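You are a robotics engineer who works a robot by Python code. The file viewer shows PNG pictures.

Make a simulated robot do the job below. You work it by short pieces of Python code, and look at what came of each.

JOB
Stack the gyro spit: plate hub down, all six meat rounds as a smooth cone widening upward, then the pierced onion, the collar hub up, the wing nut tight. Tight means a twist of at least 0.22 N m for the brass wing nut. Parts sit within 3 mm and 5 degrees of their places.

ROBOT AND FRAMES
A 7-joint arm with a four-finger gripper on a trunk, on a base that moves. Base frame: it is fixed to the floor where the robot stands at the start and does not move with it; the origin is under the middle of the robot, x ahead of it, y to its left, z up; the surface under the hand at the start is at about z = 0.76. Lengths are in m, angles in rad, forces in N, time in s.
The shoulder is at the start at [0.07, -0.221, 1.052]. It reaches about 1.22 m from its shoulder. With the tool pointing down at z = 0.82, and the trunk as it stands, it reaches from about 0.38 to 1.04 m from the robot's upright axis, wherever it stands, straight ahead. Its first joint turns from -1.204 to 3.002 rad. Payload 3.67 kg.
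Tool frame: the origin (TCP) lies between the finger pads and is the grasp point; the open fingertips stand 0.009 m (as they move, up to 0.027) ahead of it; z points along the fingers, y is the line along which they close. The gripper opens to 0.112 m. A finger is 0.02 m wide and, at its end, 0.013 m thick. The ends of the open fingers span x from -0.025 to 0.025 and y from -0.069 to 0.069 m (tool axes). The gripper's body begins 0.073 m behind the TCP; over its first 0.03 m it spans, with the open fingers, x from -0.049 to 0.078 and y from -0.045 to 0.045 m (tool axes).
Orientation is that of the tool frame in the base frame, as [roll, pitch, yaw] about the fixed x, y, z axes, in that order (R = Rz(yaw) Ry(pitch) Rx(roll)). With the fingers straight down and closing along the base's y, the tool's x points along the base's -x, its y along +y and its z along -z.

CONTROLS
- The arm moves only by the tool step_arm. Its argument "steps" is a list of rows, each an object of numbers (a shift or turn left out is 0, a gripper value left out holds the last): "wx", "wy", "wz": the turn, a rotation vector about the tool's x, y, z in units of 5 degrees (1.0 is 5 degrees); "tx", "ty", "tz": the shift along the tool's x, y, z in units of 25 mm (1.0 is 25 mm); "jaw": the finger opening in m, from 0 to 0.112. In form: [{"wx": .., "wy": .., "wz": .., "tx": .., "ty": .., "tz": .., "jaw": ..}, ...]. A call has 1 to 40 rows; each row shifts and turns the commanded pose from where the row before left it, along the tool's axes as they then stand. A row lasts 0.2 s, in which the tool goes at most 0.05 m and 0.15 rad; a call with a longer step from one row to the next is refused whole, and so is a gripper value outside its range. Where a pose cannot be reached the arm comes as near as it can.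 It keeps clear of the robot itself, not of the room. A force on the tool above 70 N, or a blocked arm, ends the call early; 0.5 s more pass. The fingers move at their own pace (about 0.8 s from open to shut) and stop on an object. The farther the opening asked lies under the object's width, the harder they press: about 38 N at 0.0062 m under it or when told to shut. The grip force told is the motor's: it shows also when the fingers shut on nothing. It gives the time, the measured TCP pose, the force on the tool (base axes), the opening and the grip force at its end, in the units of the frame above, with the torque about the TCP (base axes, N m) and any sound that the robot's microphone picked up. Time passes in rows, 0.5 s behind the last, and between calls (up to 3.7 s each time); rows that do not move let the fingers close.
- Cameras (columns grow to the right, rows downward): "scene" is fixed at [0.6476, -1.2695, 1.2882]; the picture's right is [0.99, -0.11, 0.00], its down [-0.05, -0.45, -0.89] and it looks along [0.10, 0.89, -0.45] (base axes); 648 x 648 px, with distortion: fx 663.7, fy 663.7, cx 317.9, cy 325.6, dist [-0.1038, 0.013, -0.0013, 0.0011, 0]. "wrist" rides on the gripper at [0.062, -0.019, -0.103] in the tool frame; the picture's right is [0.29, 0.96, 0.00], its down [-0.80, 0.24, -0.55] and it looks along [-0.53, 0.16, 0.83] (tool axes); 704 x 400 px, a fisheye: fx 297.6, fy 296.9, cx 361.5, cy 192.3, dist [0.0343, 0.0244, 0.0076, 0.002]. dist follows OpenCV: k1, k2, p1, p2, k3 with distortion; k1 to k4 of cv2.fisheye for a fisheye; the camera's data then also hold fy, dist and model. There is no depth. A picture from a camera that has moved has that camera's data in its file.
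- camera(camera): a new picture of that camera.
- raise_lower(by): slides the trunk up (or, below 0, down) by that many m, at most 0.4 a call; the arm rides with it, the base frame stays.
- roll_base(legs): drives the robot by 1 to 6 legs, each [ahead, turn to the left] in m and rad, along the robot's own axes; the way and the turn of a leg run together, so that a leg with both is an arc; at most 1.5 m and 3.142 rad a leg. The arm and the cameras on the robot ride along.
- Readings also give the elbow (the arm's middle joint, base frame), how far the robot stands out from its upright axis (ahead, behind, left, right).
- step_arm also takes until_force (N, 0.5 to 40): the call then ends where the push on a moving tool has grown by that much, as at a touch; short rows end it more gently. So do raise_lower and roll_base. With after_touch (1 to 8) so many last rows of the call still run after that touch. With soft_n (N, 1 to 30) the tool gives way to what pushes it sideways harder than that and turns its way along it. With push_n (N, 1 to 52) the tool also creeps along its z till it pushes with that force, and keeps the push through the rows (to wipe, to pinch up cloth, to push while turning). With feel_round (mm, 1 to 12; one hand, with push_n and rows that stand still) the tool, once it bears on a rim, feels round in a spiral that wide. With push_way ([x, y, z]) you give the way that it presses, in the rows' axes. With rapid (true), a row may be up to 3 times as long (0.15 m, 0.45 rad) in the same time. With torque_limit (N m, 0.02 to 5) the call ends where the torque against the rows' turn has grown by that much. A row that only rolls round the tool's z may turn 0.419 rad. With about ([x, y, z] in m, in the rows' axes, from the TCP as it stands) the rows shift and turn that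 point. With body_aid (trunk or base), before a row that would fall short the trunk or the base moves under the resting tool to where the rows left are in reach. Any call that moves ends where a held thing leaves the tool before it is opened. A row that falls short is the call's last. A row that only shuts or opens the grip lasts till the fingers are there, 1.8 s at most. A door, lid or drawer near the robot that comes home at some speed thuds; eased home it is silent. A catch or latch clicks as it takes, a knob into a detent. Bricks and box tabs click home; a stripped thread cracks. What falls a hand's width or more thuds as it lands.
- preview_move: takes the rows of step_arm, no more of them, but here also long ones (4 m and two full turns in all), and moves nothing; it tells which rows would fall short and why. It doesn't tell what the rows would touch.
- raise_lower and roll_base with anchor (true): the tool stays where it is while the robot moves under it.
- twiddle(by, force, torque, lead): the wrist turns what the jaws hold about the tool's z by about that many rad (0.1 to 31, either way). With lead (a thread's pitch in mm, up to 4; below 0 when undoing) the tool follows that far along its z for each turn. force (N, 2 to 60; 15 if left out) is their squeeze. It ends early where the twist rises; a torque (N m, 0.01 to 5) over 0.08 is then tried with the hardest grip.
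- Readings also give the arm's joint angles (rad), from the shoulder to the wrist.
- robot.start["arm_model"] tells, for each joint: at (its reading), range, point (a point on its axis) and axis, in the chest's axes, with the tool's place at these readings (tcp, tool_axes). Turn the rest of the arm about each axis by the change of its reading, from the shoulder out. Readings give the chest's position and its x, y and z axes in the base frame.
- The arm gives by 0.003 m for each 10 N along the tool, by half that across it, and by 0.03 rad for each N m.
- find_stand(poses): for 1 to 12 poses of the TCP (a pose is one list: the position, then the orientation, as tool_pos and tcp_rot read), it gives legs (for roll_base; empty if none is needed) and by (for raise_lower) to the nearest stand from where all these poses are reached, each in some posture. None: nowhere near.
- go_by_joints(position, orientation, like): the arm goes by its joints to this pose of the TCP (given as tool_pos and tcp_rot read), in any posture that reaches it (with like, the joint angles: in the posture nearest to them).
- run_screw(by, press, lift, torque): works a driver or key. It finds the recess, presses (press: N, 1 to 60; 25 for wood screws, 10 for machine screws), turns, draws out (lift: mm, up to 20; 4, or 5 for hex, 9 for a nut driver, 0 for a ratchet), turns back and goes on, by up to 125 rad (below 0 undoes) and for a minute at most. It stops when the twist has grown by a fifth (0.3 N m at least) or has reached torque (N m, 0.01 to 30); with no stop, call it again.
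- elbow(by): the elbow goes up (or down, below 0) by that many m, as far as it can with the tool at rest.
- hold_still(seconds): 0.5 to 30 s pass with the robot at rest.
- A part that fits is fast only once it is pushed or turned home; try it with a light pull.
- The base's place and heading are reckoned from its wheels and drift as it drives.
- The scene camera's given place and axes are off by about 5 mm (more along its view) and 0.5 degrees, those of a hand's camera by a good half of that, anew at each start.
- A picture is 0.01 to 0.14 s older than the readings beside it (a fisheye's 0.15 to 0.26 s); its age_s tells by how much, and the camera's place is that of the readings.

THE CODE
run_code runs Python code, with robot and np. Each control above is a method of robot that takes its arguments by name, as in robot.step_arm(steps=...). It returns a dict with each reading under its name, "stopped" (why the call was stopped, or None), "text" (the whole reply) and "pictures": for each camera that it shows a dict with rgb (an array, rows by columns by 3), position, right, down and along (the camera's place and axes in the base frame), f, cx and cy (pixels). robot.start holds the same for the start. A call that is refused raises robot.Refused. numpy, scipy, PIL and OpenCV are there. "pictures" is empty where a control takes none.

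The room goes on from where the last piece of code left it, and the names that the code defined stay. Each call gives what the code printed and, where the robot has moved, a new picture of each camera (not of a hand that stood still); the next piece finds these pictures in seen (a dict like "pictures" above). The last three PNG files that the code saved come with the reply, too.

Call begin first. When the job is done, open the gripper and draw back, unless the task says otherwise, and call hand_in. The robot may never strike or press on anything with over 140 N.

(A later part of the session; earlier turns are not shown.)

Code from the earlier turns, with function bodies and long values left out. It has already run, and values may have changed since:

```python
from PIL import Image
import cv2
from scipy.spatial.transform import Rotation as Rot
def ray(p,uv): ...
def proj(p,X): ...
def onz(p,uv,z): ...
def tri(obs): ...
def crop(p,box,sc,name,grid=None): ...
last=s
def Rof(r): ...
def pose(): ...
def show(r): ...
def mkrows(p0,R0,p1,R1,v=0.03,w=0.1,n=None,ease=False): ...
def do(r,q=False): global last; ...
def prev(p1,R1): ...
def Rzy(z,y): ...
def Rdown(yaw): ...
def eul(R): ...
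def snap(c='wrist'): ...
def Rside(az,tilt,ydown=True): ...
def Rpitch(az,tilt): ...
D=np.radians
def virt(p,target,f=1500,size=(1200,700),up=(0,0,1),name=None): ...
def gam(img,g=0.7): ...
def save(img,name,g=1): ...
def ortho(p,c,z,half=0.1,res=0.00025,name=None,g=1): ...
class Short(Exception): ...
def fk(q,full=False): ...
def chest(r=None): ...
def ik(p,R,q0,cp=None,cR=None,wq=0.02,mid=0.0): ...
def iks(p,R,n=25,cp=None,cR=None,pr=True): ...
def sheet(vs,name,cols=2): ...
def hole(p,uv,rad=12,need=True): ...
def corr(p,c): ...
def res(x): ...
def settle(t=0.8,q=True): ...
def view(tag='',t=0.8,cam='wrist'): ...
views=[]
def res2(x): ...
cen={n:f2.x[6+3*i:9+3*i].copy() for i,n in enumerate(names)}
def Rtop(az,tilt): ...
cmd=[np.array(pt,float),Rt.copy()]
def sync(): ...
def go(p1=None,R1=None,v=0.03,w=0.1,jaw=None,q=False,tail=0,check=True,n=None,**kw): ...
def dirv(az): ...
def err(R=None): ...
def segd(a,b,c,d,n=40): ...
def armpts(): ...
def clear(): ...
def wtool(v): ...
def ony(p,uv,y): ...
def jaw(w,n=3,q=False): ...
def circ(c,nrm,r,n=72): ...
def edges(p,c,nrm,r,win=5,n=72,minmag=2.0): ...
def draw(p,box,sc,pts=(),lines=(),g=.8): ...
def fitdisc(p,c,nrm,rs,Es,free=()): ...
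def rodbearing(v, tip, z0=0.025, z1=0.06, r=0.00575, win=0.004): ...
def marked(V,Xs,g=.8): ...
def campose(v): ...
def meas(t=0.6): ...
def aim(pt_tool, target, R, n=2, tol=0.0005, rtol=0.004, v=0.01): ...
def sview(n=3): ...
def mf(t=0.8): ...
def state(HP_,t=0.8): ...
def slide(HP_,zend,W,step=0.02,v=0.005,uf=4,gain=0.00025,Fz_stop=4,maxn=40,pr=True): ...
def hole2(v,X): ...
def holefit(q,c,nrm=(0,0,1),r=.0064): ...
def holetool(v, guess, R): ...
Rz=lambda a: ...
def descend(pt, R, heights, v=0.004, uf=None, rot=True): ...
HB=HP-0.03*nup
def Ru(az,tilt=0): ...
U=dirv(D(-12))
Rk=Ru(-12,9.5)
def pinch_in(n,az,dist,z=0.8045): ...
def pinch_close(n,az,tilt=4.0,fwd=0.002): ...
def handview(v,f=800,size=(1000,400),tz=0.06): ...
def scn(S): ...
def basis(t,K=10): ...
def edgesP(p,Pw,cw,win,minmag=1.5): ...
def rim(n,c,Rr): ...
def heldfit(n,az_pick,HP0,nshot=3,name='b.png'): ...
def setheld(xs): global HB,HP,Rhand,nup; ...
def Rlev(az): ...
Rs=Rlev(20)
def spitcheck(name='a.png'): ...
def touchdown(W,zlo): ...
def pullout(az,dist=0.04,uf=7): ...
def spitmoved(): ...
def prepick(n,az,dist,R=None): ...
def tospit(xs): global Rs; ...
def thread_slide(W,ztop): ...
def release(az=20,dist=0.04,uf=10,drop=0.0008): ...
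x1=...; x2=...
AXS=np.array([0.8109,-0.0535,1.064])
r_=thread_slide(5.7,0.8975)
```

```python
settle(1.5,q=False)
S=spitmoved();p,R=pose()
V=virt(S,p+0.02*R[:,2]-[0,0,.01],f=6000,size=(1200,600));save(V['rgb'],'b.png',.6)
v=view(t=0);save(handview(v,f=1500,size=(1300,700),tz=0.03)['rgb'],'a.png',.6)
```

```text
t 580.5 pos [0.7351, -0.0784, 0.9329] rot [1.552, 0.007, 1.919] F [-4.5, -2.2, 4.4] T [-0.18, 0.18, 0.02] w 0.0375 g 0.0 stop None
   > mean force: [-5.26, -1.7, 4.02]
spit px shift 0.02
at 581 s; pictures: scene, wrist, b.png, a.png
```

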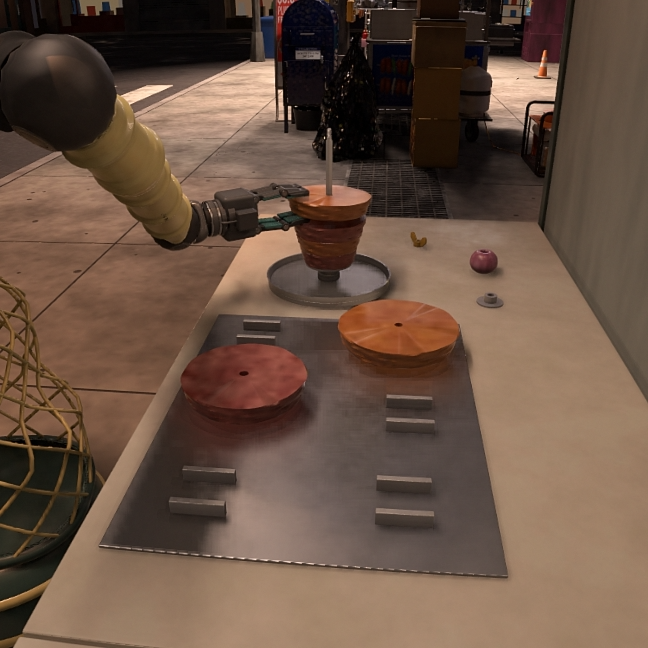

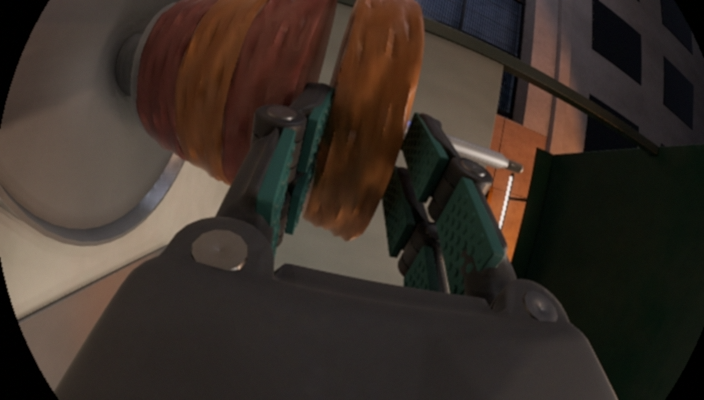

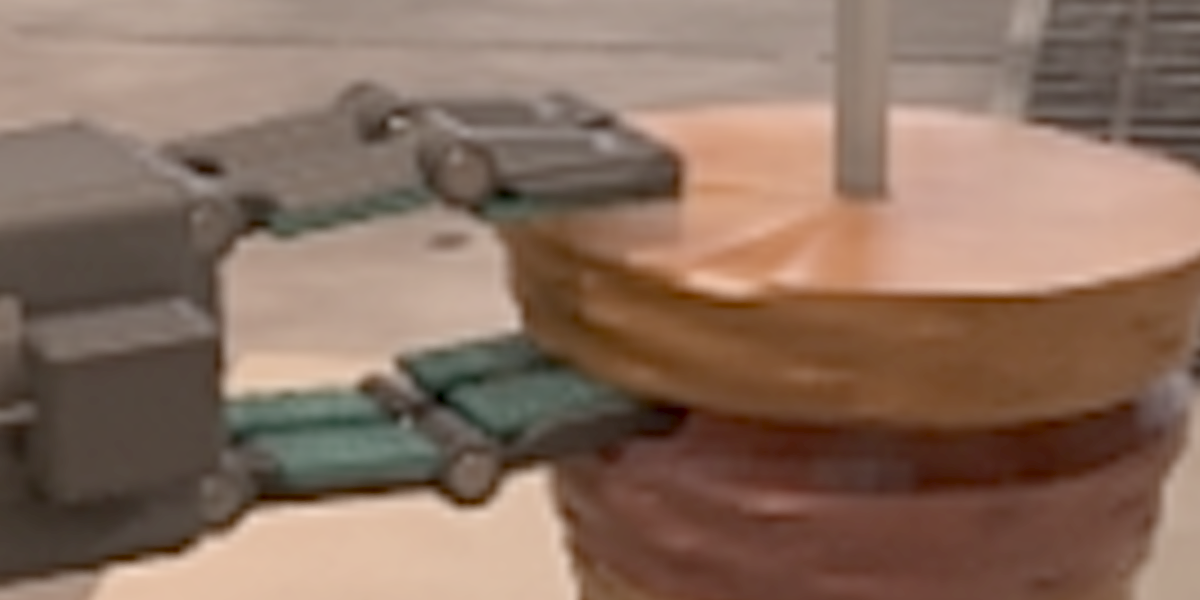

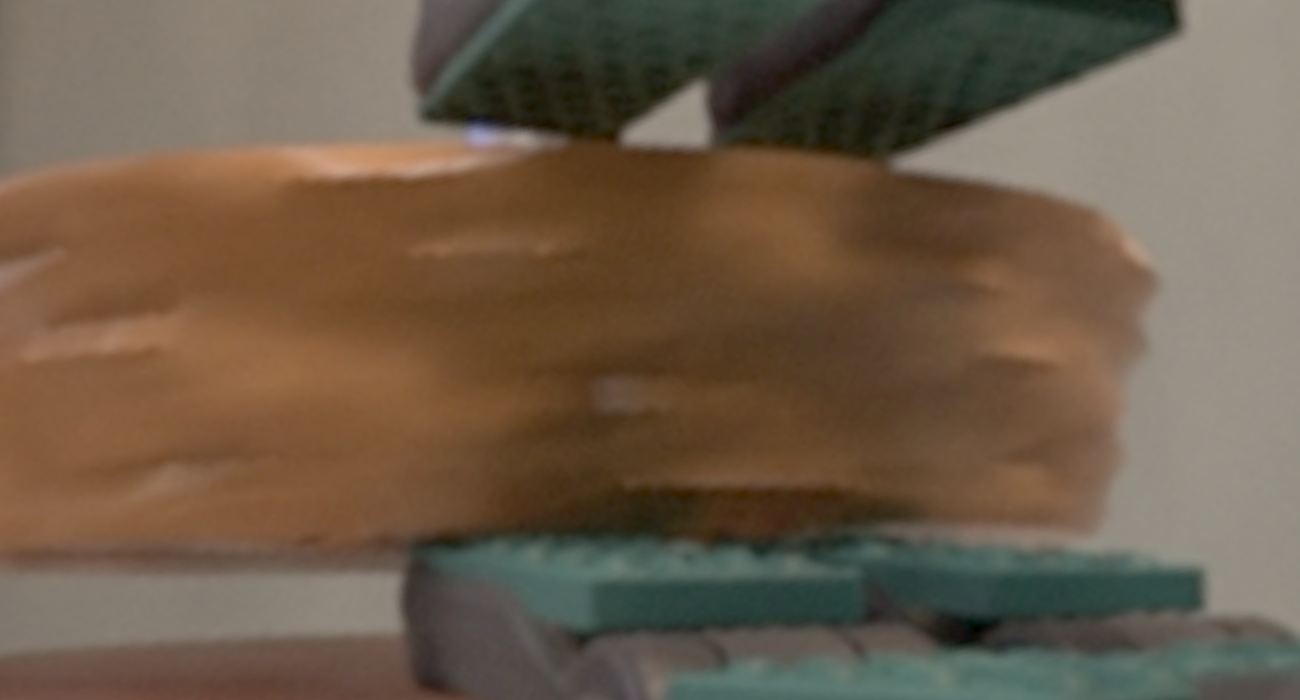

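```python
u=dirv(D(20));p0=pose()[0]
go(cmd[0]-0.002*u+[0,0,0.001],q=True);print(mf(),last['torque'])
for i in range(9):
    r=go(cmd[0]-0.004*u,v=0.002,until_force=12,q=True);p=pose()[0];print('  out',round((p0-p)@u*1000,1),'z',p[2],r['force'],r['torque'])
    if r['stopped'] or np.linalg.norm(r['force'])>14 or (p0-p)@u>0.033: break
v=view();save(handview(v,f=700,size=(1000,600))['rgb'],'a.png',.7)
```

```text
[-0.8   0.85 -0.93] [-0.14, 0.15, 0.03]
  out 2.8 z 0.9309 [1.2, 0.8, -3.7] [-0.03, 0.05, -0.04]
  out 5.8 z 0.9316 [2.0, 1.2, -5.0] [0.0, 0.09, 0.03]
  out 10.2 z 0.9305 [1.3, 0.6, -3.6] [-0.09, 0.09, 0.03]
  out 14.3 z 0.9309 [2.3, 0.9, -6.3] [-0.02, 0.11, 0.01]
  out 17.6 z 0.9302 [1.0, 0.0, -6.1] [0.08, 0.17, 0.0]
  out 23.8 z 0.9327 [0.9, -0.2, 0.4] [0.01, 0.02, 0.01]
  out 26.7 z 0.931 [0.1, -0.1, -0.5] [0.01, -0.04, 0.03]
  out 29.9 z 0.9297 [-0.2, 0.5, 0.2] [-0.01, -0.01, -0.02]
  out 34.6 z 0.9323 [-0.4, 1.2, 0.0] [0.01, 0.0, 0.01]
at 591 s; pictures: scene, wrist, a.png
```

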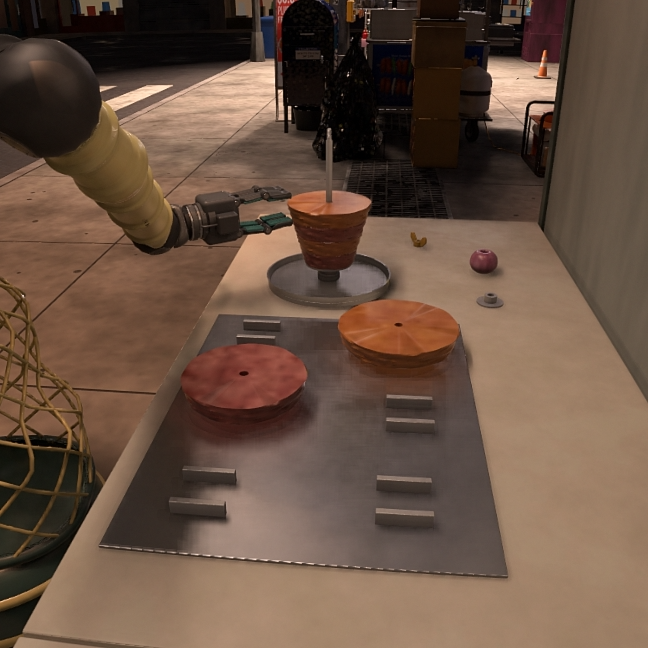

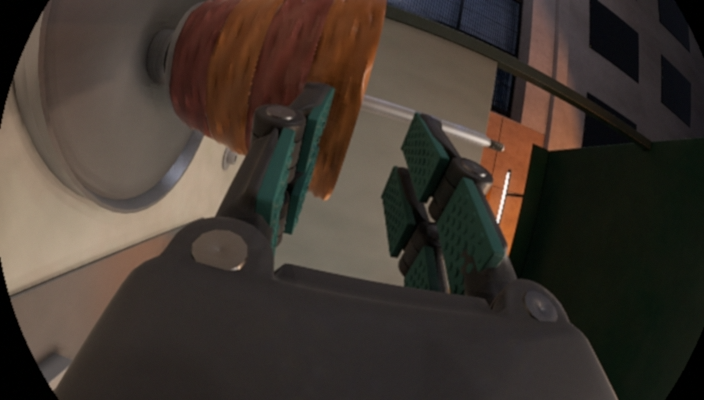

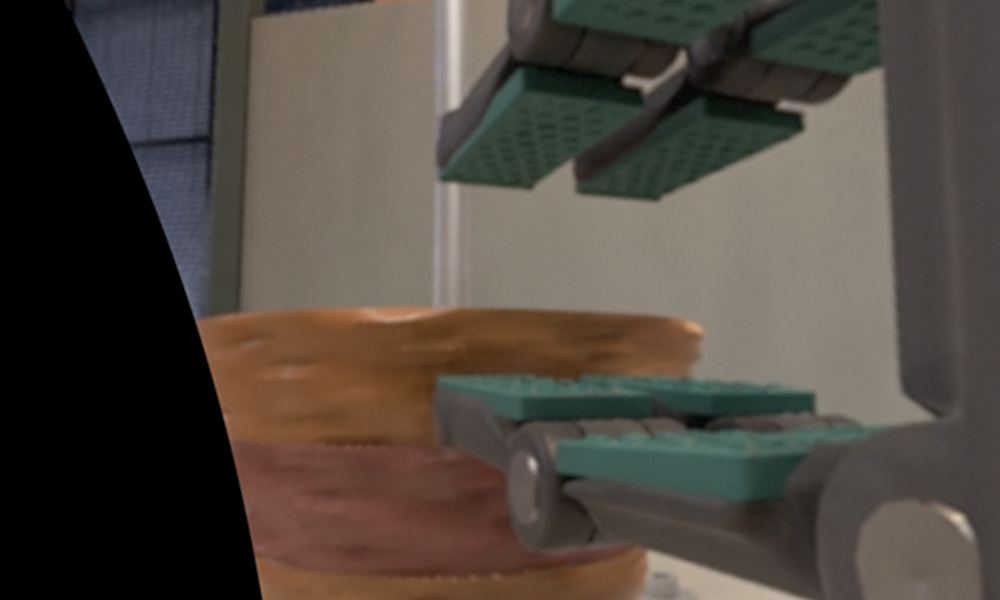

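```python
go(cmd[0]-0.03*dirv(D(20))+[0,0,0.02],v=0.015,q=True)
S=spitmoved()
go([0.56,-0.36,0.93],Rk,q=True,jaw=0.047);clear()
prepick('ML',-12,0.087+0.031+0.006)
r=pinch_in('ML',-12,0.077)
```

```text
spit px shift 0.03
  q [1.524, 1.244, 0.733, 2.424, -0.59, 1.522, 0.529] elb [ 0.2516 -0.7048  1.2187] wr [ 0.3484 -0.3114  0.9588] spit dist up/fore 0.779 0.53
  q [1.47, 1.41, 0.627, 2.334, -0.815, 1.388, 0.656] elb [ 0.1641 -0.7305  1.2249] wr [ 0.2994 -0.3941  0.9083] spit dist up/fore 0.792 0.615
  q [1.375, 1.283, 0.614, 2.204, -0.833, 1.457, 0.761] elb [ 0.2221 -0.7123  1.2097] wr [ 0.3076 -0.4013  0.8524] spit dist up/fore 0.788 0.612
[ 0.5196 -0.4464  0.8158] 9.588601329025382 -0.4014682096079589
start [ 0.5168 -0.4473  0.8046] [ 0.0457 -0.0073 -0.0001]
mid [ 0.557  -0.4516  0.8053] [ 0.0055 -0.0029 -0.0008] [0.02, 0.02, -0.08]
end [ 0.5616 -0.4567  0.805 ] tilt 9.610328076505942 hole in tool [0.0018 0.0186 0.0754] [-0.35, -0.2, 0.39]
at 608 s; pictures: scene, wrist, b.png
```

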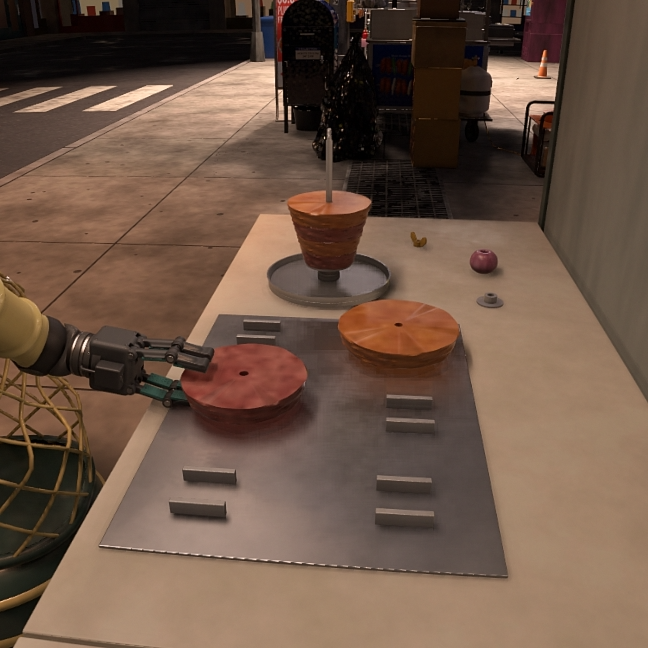

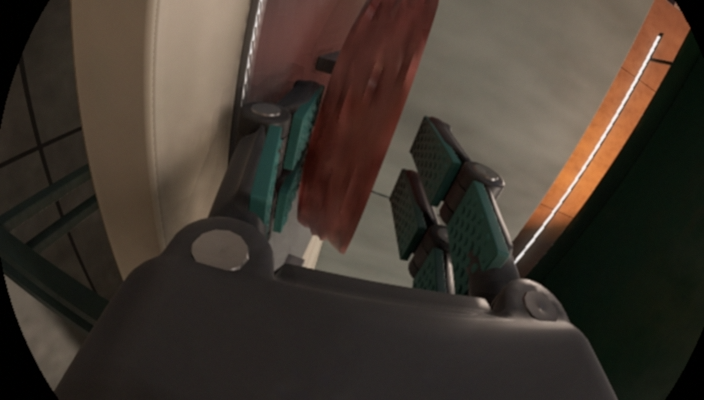

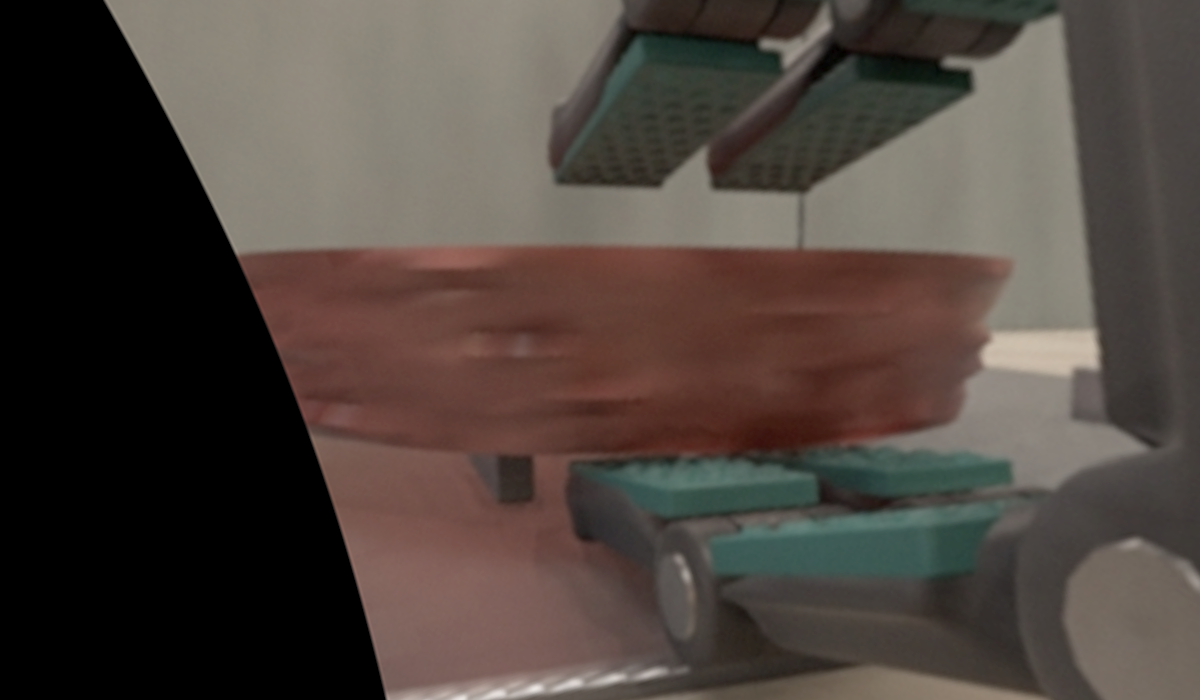

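```python
go(cmd[0]+0.002*U,v=0.002,until_force=3,q=True)
pv=pinch_close('ML',-12,tilt=3.5,fwd=0.004)
if abs(last['width']-0.03)<0.003 and last['mean force'][2]<-5:
    go(cmd[0]+[0.01,0,0.09],Ru(-12,0),v=0.012,q=True)
    go([0.64,-0.66,0.96],Ru(-15,0),v=0.02,q=True);clear()
    x1,i1=heldfit('ML',-12,np.array([0.0015,0.014,0.078]))
    go([0.69,-0.64,0.99],Ru(8,0),v=0.02,q=True);clear()
    x2,i2=heldfit('ML',-12,x1[:3])
    sheet([i1,i2],'b.png');print(last['mean force'],last['torque'])
```

```text
flat [ 0.5634 -0.4562  0.807 ] tilt 3.6425673741627516 hole [0.0015 0.0086 0.0753] [-1.07, 0.27, -1.88]
0.0386 [-1.0, 1.0, -1.5] [-0.03, 0.07, 0.05]
shut [ 0.5641 -0.4569  0.8077] 0.03 37.8 [0.03, 0.17, -0.4] [0.07, 0.46, -0.03]
up [ 0.5649 -0.4554  0.8327] 0.03 37.8 [0.01, 0.07, -6.8] [0.11, 0.48, -0.01]
  q [1.529, 1.62, 0.955, 2.018, -0.859, 0.918, 0.749] elb [ 0.0676 -0.764   1.2391] wr [ 0.4305 -0.6026  0.9673] spit dist up/fore 0.798 0.668
hole in tool [-1.1506 13.7652 79.9462] droop/roll deg [ 1.5293 -0.2397] normal [0.0316 0.0022 0.9995]
  q [1.59, 1.616, 1.0, 1.873, -1.435, 0.543, 1.271] elb [ 0.0713 -0.7645  1.2401] wr [ 0.4751 -0.6699  0.9958] spit dist up/fore 0.798 0.702
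hole in tool [-1.472  13.7895 78.7557] droop/roll deg [ 1.6376 -0.0595] normal [0.0272 0.0127 0.9995]
[0.04, -0.09, -6.31] [-0.06, 0.53, 0.03]
at 626 s; pictures: scene, wrist, b.png
```

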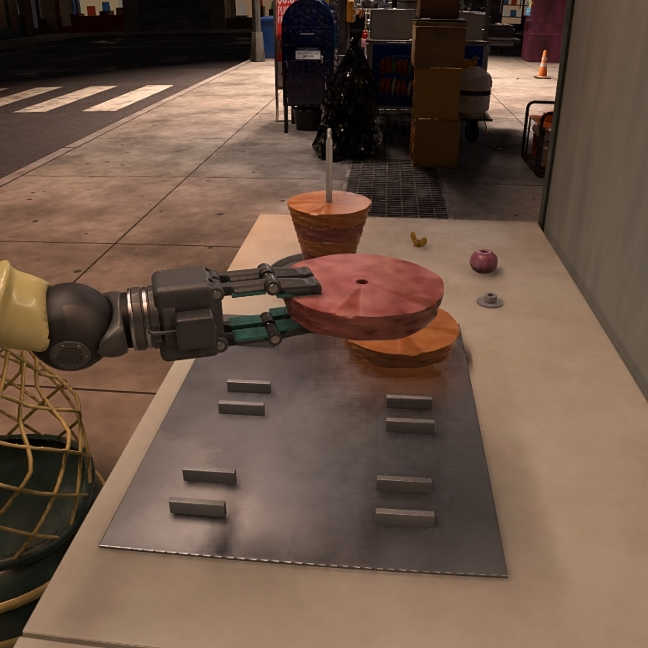

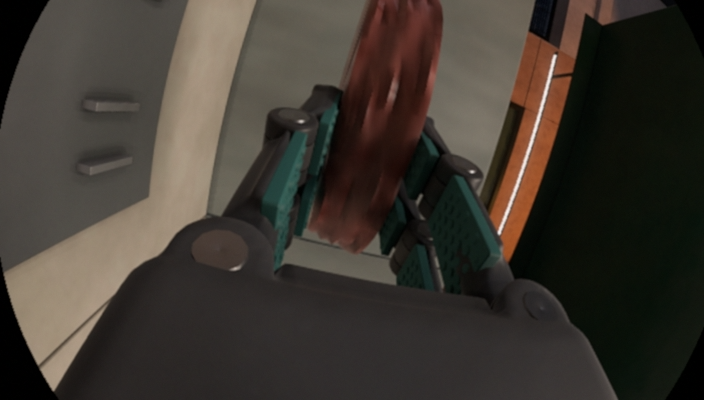

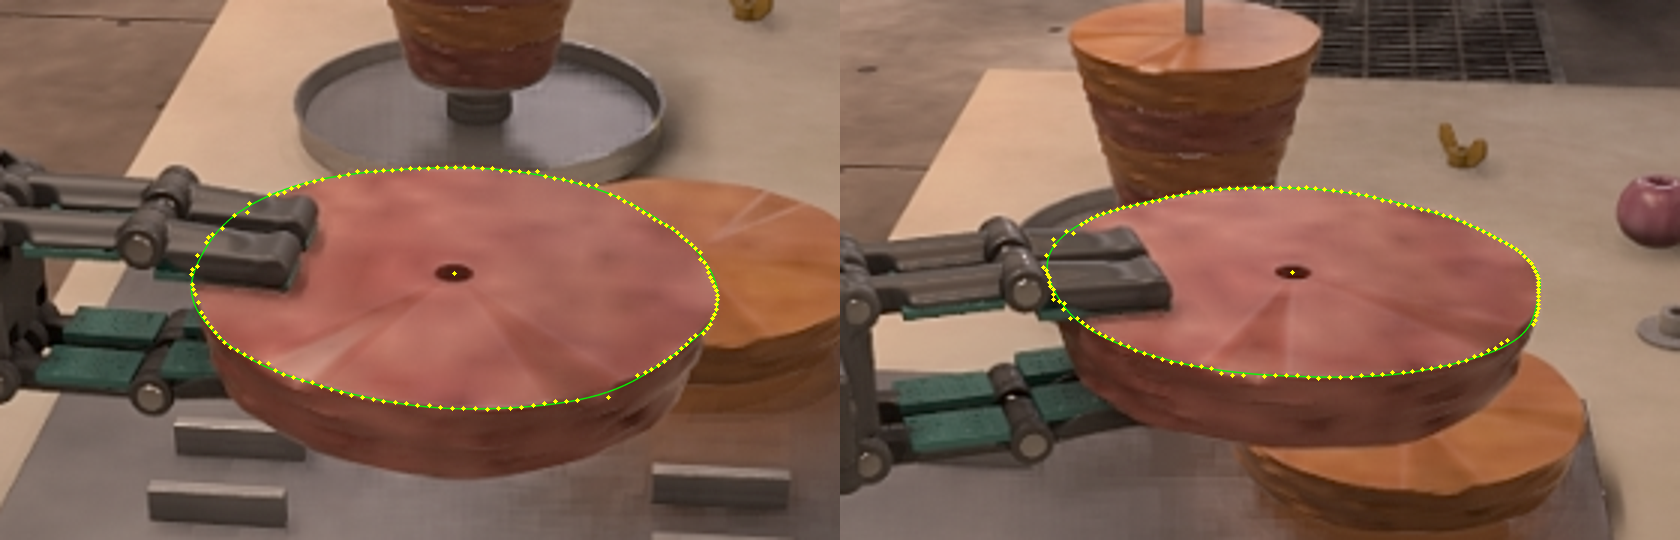

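```python
def rimcheck(n,az_pick,v,xs):
    V=handview(v,f=1100,size=(1400,500),tz=0.06);im=gam(V['rgb'],.6).copy()
    for x,col in zip(xs,[(0,255,0),(0,255,255)]):
        P=proj(V,rim(n,x[:3],Rot.from_rotvec([x[3],0,x[4]]).as_matrix()@Ru(az_pick,0).T))
        cv2.polylines(im,[np.round(P*16).astype(np.int32)],True,col,1,cv2.LINE_AA,4)
    return im
xm=np.mean([x1,x2],0);xb=xm.copy();xb[0]=0.0015
i1=rimcheck('ML',-12,views[-1],[xm,xb])
p,R=pv[0]['tp'];x0_=np.r_[R.T@(cen['ML']-p),-D(9.6),0]
i0=rimcheck('ML',-12,pv[0],[x0_])
Image.fromarray(np.r_[i0,i1]).save('a.png')
```

```text
at 626 s; pictures: a.png
```

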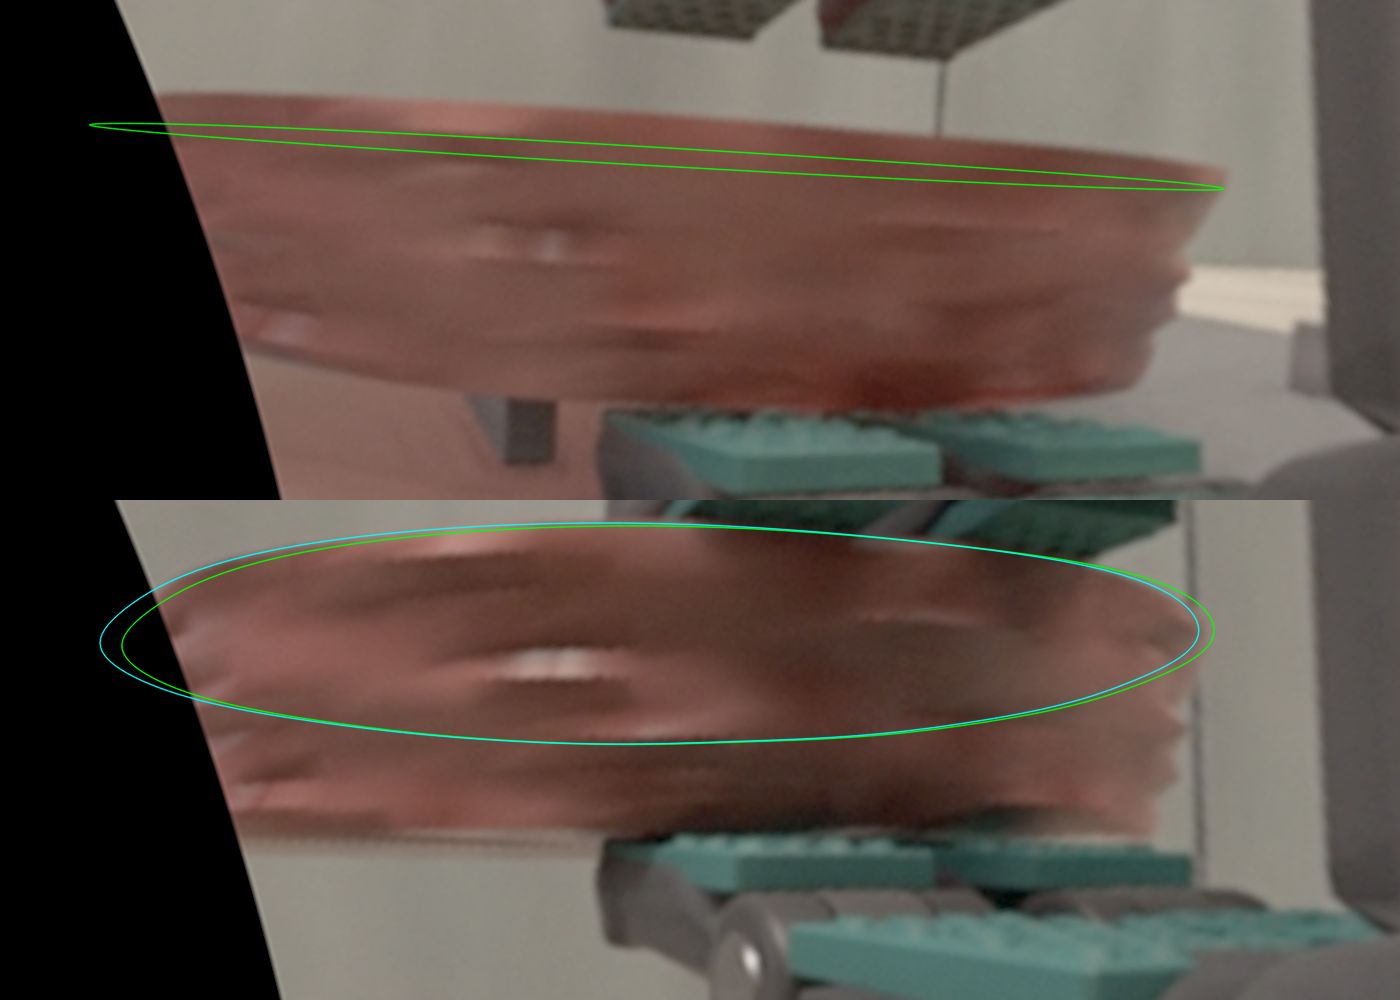

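```python
xm[0]=-0.0007
tospit([xm])
```

```text
q [1.752, 1.29, 1.019, 2.3, -0.473, 0.979, 0.396] elb [ 0.2377 -0.7119  1.2836] wr [ 0.5017 -0.3405  1.1283] spit dist up/fore 0.789 0.427
  at [ 1.6  1.  40.9] rot [ 3.8 -3.6  0.1] F [0.01, 0.08, -6.72]
  at [-0.4 -0.9 28.3] rot [ 2.5 -0.6 -0.1] F [-0.21, -0.24, -6.93]
  at [-0.4  0.  16.1] rot [ 1.5 -0.3 -0.3] F [0.04, 0.01, -6.85]
  at [ 0.1 -2.1  4. ] rot [ 1.5  0.  -0.5] F [-0.42, 0.02, -7.01]
at 640 s; pictures: scene, wrist, a.png
```

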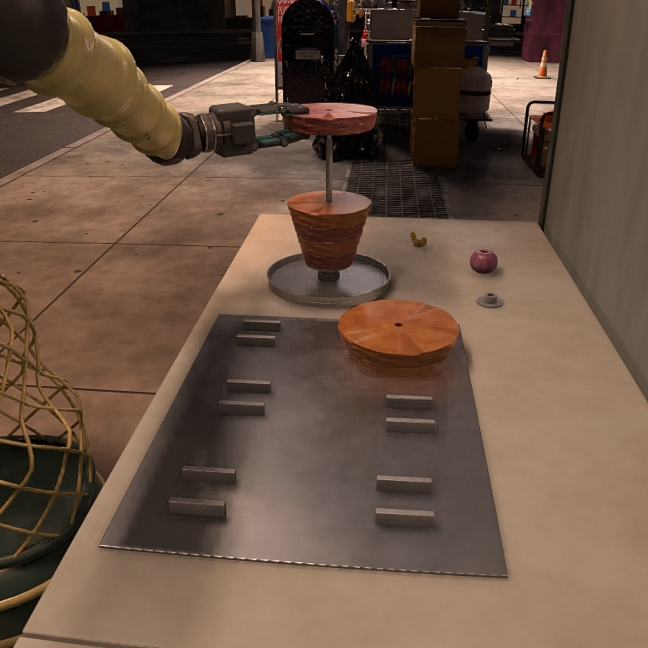

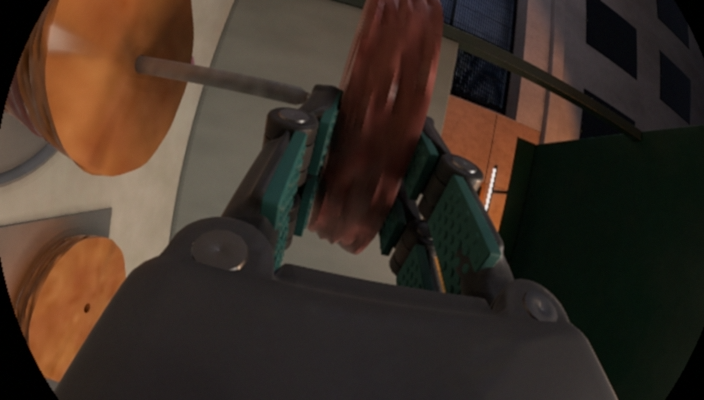

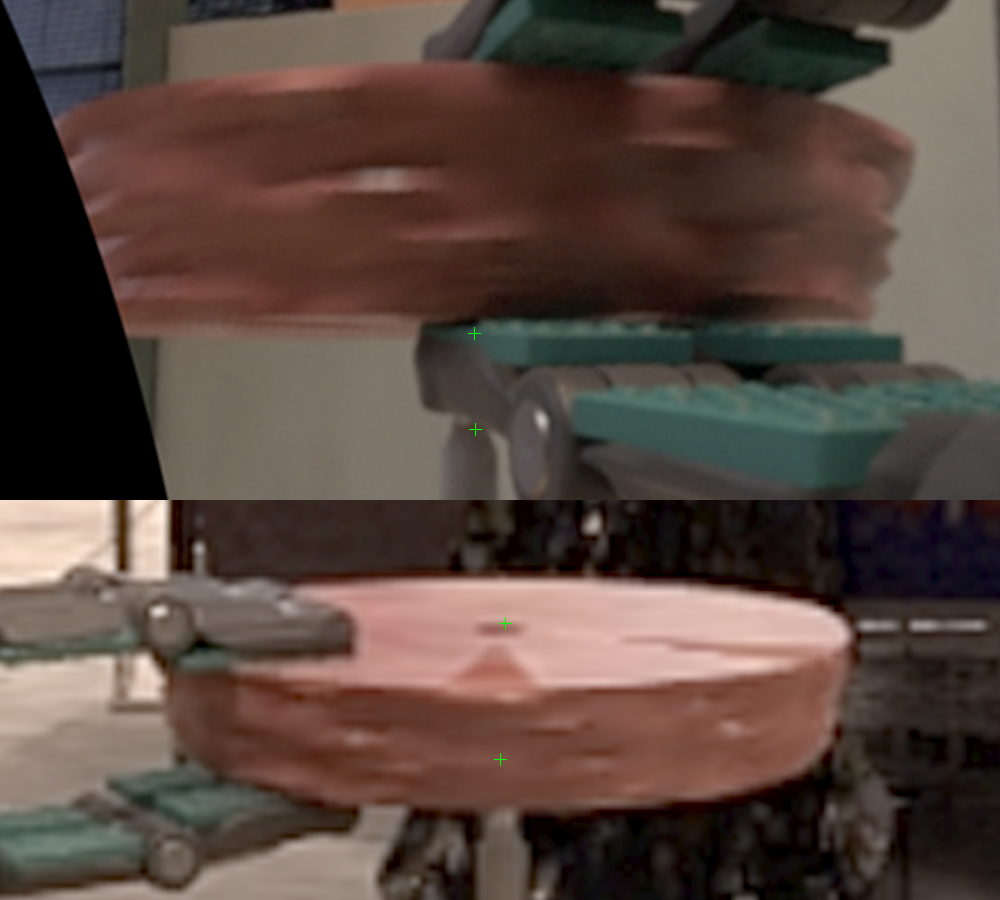

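```python
AXS=np.array([0.8114,-0.0538,1.064]);TIP=AXS.copy()
def thread_slide(W,ztop,gap=0.0225):
    ok=descend(HB,Rs,[0.002,-0.004,-0.013,None],v=0.002,uf=3,rot=False)
    if not ok: return 'no entry'
    zend=ztop+gap
    r_=slide(HB,max(1.02,zend),W,step=0.008,v=0.002,uf=5,maxn=10)
    if r_=='there': r_=slide(HB,zend,W,uf=5)
    return r_
def release(az=20,dist=0.04,uf=12,w=0.042):
    jaw(w,3,q=True);print('loose',last['width'],mf(),last['torque'])
    u=dirv(D(az));p0=pose()[0]
    for i in range(14):
        r=go(cmd[0]-0.004*u,v=0.002,until_force=uf,q=True);p=pose()[0];print('  out',round((p0-p)@u*1000,1),'z',p[2],r['force'],r['torque'],[l for l in r['text'].split('\n') if 'sound' in l or 'heard' in l])
        if r['stopped'] or np.linalg.norm(r['force'])>16 or (p0-p)@u>dist: break
    v=view();save(handview(v,f=650,size=(1000,600))['rgb'],'a.png',.7)
    return r
r_=thread_slide(6.85,0.9285);print(r_)
if r_=='there': release(dist=0.04)
```

```text
at [-0.3 -1.8  4. ] rot [ 1.5  0.  -0.5] F [0.39, -0.26, -6.66]
  at [1.4 1.2 1.8] rot [ 1.4 -0.4  0. ] F [0.16, 0.31, -6.81]
  at [-1.6  0.8 -4.2] rot [ 1.5 -0.7 -0.7] F [0.09, -0.38, -6.76]
  at [  1.   -0.  -11.6] rot [ 1.9 -0.7 -0.1] F [0.09, -0.09, -6.92]
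   [   2.5   -1.  1044.5] F [-0.32 -0.08 -6.78] T [-0.18, 0.52, 0.02] elb 1.2593 
   [   1.2   -0.8 1035.9] F [-0.45  0.15 -7.49] T [-0.21, 0.51, 0.03] elb 1.2564 
   [   0.5   -0.9 1028.6] F [-0.03  0.1  -6.98] T [-0.2, 0.5, 0.0] elb 1.2509 
   [  -0.1   -0.9 1019.3] F [ 1.41  0.79 -6.44] T [-0.17, 0.49, 0.0] elb 1.2491 
   [   0.2   -0.  1000.9] F [ 0.04  0.24 -6.93] T [-0.17, 0.52, 0.0] elb 1.2327 
   [  0.   -0.4 979.6] F [ 0.65 -1.12 -6.45] T [-0.18, 0.4, -0.08] elb 1.2249 
   [ -0.   -0.7 959.9] F [ 0.55  0.87 -7.09] T [-0.19, 0.49, 0.04] elb 1.2137 
   [  0.8   0.4 950.7] F [-0.62  0.   -6.96] T [-0.21, 0.53, 0.03] elb 1.2089 
there
loose 0.0419 [ 1.8  -0.18 -1.69] [-0.16, 0.38, 0.01]
  out 2.5 z 0.9666 [6.1, 2.1, 0.6] [-0.02, 0.03, 0.04] []
  out 7.6 z 0.9651 [1.4, -0.4, -1.3] [0.0, -0.07, 0.07] []
  out 11.3 z 0.9648 [2.1, 1.0, -5.6] [-0.02, 0.07, 0.0] []
  out 13.8 z 0.9643 [1.8, 0.9, -5.1] [0.05, 0.12, 0.01] []
  out 18.6 z 0.9638 [1.2, 0.6, -5.4] [-0.04, 0.09, 0.0] []
  out 23.0 z 0.9644 [1.7, 0.8, -4.5] [0.09, 0.11, 0.07] []
  out 26.3 z 0.9646 [0.9, 0.2, -3.3] [-0.02, 0.04, -0.01] []
  out 32.3 z 0.9656 [-2.0, -0.3, -1.3] [-0.02, 0.02, -0.01] []
  out 36.3 z 0.9638 [-1.1, 0.5, -0.1] [-0.02, -0.01, 0.0] []
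  out 39.8 z 0.9645 [-1.0, 0.1, -0.6] [0.01, 0.0, -0.01] []
  out 43.9 z 0.965 [0.3, -0.6, 1.9] [-0.01, -0.02, 0.0] []
at 674 s; pictures: scene, wrist, a.png
```

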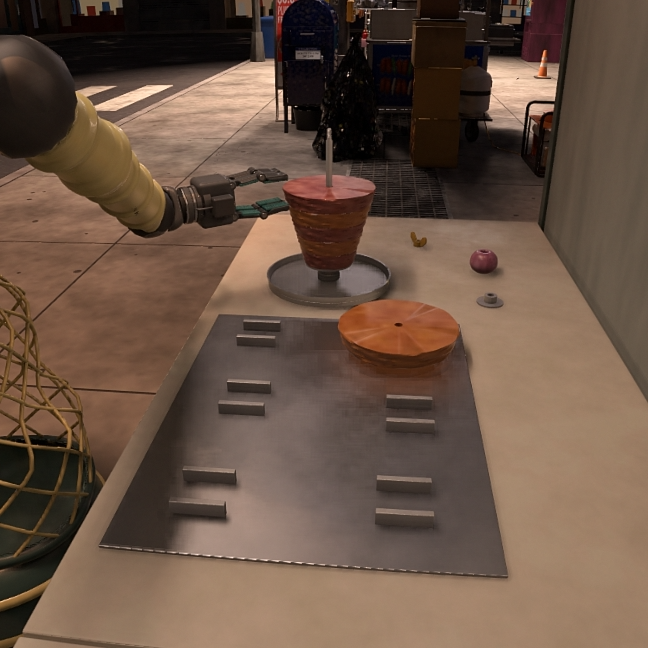

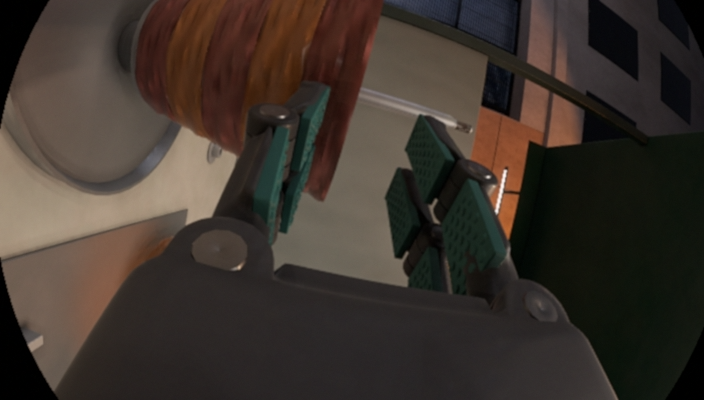

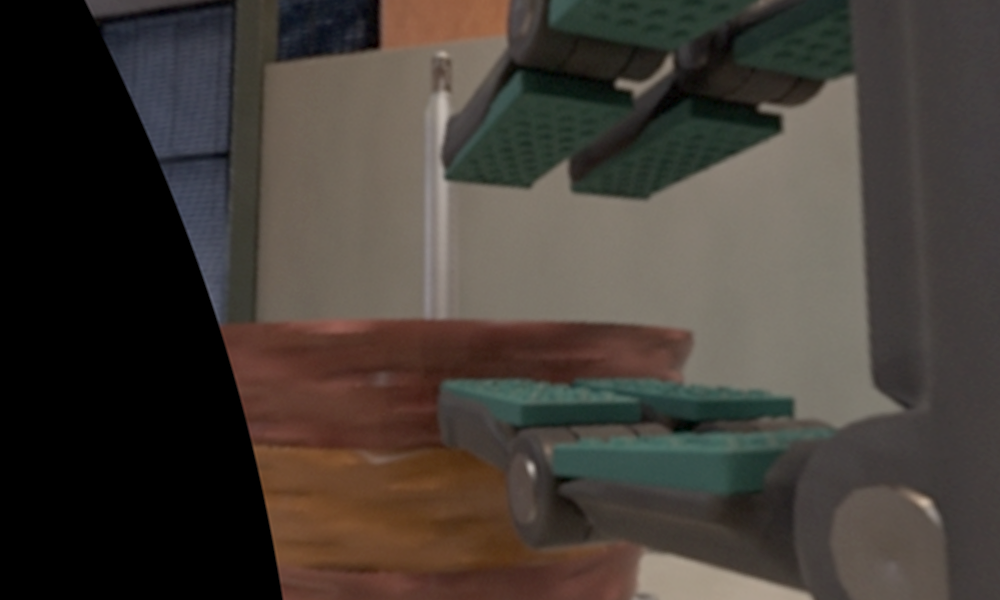

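```python
go(cmd[0]-0.03*dirv(D(20))+[0,0,0.01],v=0.015,q=True)
S=spitmoved()
go([0.66,-0.30,0.96],Ru(15,9.5),q=True,jaw=0.047);clear()
go([0.76,-0.50,0.92],Ru(35,9.5),q=True);clear()
u=dirv(D(56));go(np.r_[(cen['FR']-0.137*u)[:2],0.88],Ru(56,9.5),q=True,v=0.02);clear()
prepick('FR',56,0.095+0.031+0.006)
v=view();print(last['mean force'])
```

```text
spit px shift 0.0
  q [1.681, 1.267, 0.78, 2.288, -0.688, 0.885, 0.531] elb [ 0.2449 -0.7095  1.2549] wr [ 0.4466 -0.3535  1.0014] spit dist up/fore 0.785 0.472
  q [1.742, 1.304, 0.709, 1.665, -2.089, 0.578, 1.946] elb [ 0.2249 -0.7162  1.27  ] wr [ 0.5827 -0.625   0.9612] spit dist up/fore 0.791 0.615
  q [1.672, 1.026, 0.604, 1.333, -2.34, 0.97, 2.236] elb [ 0.35   -0.6556  1.266 ] wr [ 0.686  -0.6479  0.9214] spit dist up/fore 0.746 0.607
  q [1.674, 1.026, 0.604, 1.333, -2.339, 0.972, 2.238] elb [ 0.3524 -0.6541  1.2669] wr [ 0.6889 -0.6461  0.9227] spit dist up/fore 0.743 0.605
  q [1.485, 0.958, 0.682, 1.216, -2.285, 1.026, 2.168] elb [ 0.3775 -0.6324  1.2167] wr [ 0.6883 -0.6381  0.8491] spit dist up/fore 0.717 0.597
[ 0.8093 -0.4586  0.8105] 9.797052310517214 -0.008227379292422884
[0.03, -0.14, -0.13]
at 685 s; pictures: scene, wrist
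```

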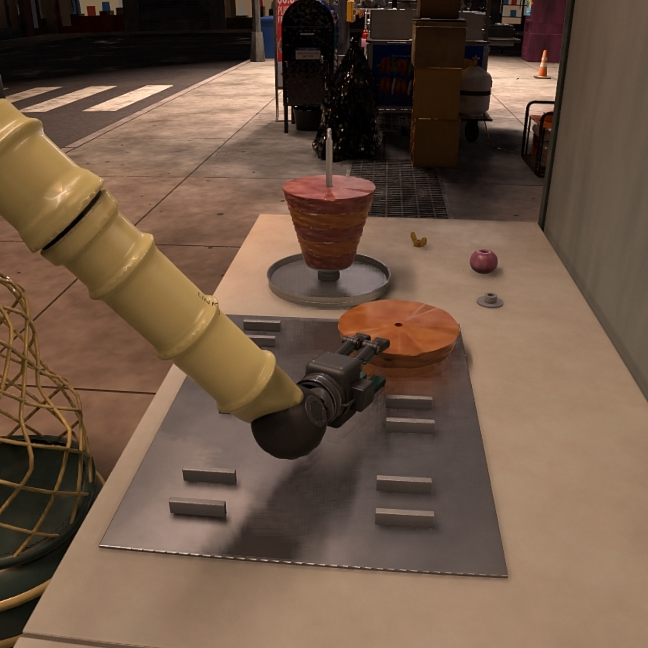

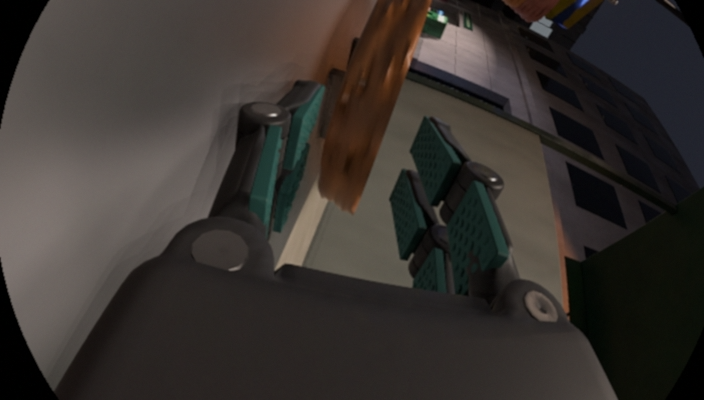

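```python
r=pinch_in('FR',56,0.083)
if not r['stopped']:
  pv=pinch_close('FR',56,tilt=4.0,fwd=0.004)
  if abs(last['width']-0.03)<0.003 and last['mean force'][2]<-6:
    go(cmd[0]+[-0.01,-0.02,0.08],Ru(56,2),v=0.012,q=True);clear()
    go([0.69,-0.64,0.99],Ru(8,0),v=0.015,w=0.05,q=True);clear()
    x1,i1=heldfit('FR',56,np.array([0.0,0.014,0.086]))
    go([0.64,-0.66,0.96],Ru(-15,0),v=0.015,w=0.06,q=True);clear()
    x2,i2=heldfit('FR',56,x1[:3])
    sheet([i1,i2],'c.png');print(last['mean force'],last['torque'])
    Image.fromarray(rimcheck('FR',56,views[-1],[np.mean([x1,x2],0)])).save('a.png')
```

```text
start [ 0.8092 -0.4578  0.8061] [ 0.0284  0.0388 -0.0016]
mid [ 0.833  -0.4266  0.804 ] [0.0045 0.0075 0.0005] [0.07, -0.08, -0.17]
end [ 0.8365 -0.4208  0.8031] tilt 9.761828715469708 hole in tool [0.     0.0221 0.0824] [0.16, 0.43, 1.12]
flat [ 0.8372 -0.4192  0.8076] tilt 3.7309998119232413 hole [-0.0003  0.0087  0.0829] [-0.35, -0.35, -2.2]
0.0388 [0.1, -1.0, -3.0] [-0.1, -0.01, 0.02]
shut [ 0.8371 -0.4177  0.8073] 0.0302 37.6 [-0.48, -1.25, 0.38] [-0.19, 0.0, -0.06]
up [ 0.8377 -0.4187  0.8334] 0.0302 37.7 [0.09, 0.14, -8.27] [-0.57, 0.36, -0.01]
  q [1.702, 1.004, 0.604, 1.361, -2.22, 1.033, 2.18] elb [ 0.3612 -0.6492  1.262 ] wr [ 0.7024 -0.6226  0.9235] spit dist up/fore 0.736 0.579
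  q [1.862, 1.651, 0.766, 1.892, -1.442, 0.494, 1.26] elb [ 0.056  -0.7664  1.2165] wr [ 0.4705 -0.6711  0.9912] spit dist up/fore 0.796 0.705
hole in tool [ 0.0201 14.1733 86.5534] droop/roll deg [ 1.2856 -0.0848] normal [0.0258 0.0005 0.9997]
  q [1.836, 1.641, 0.653, 2.016, -0.867, 0.906, 0.745] elb [ 0.0581 -0.7588  1.2274] wr [ 0.4258 -0.6007  0.96  ] spit dist up/fore 0.796 0.669
hole in tool [-2.5567 14.0491 86.7876] droop/roll deg [ 1.3769 -0.3023] normal [ 0.0269 -0.0044  0.9996]
[-0.08, -0.04, -8.18] [0.22, 0.71, 0.02]
at 712 s; pictures: scene, wrist, b.png, c.png, a.png
```

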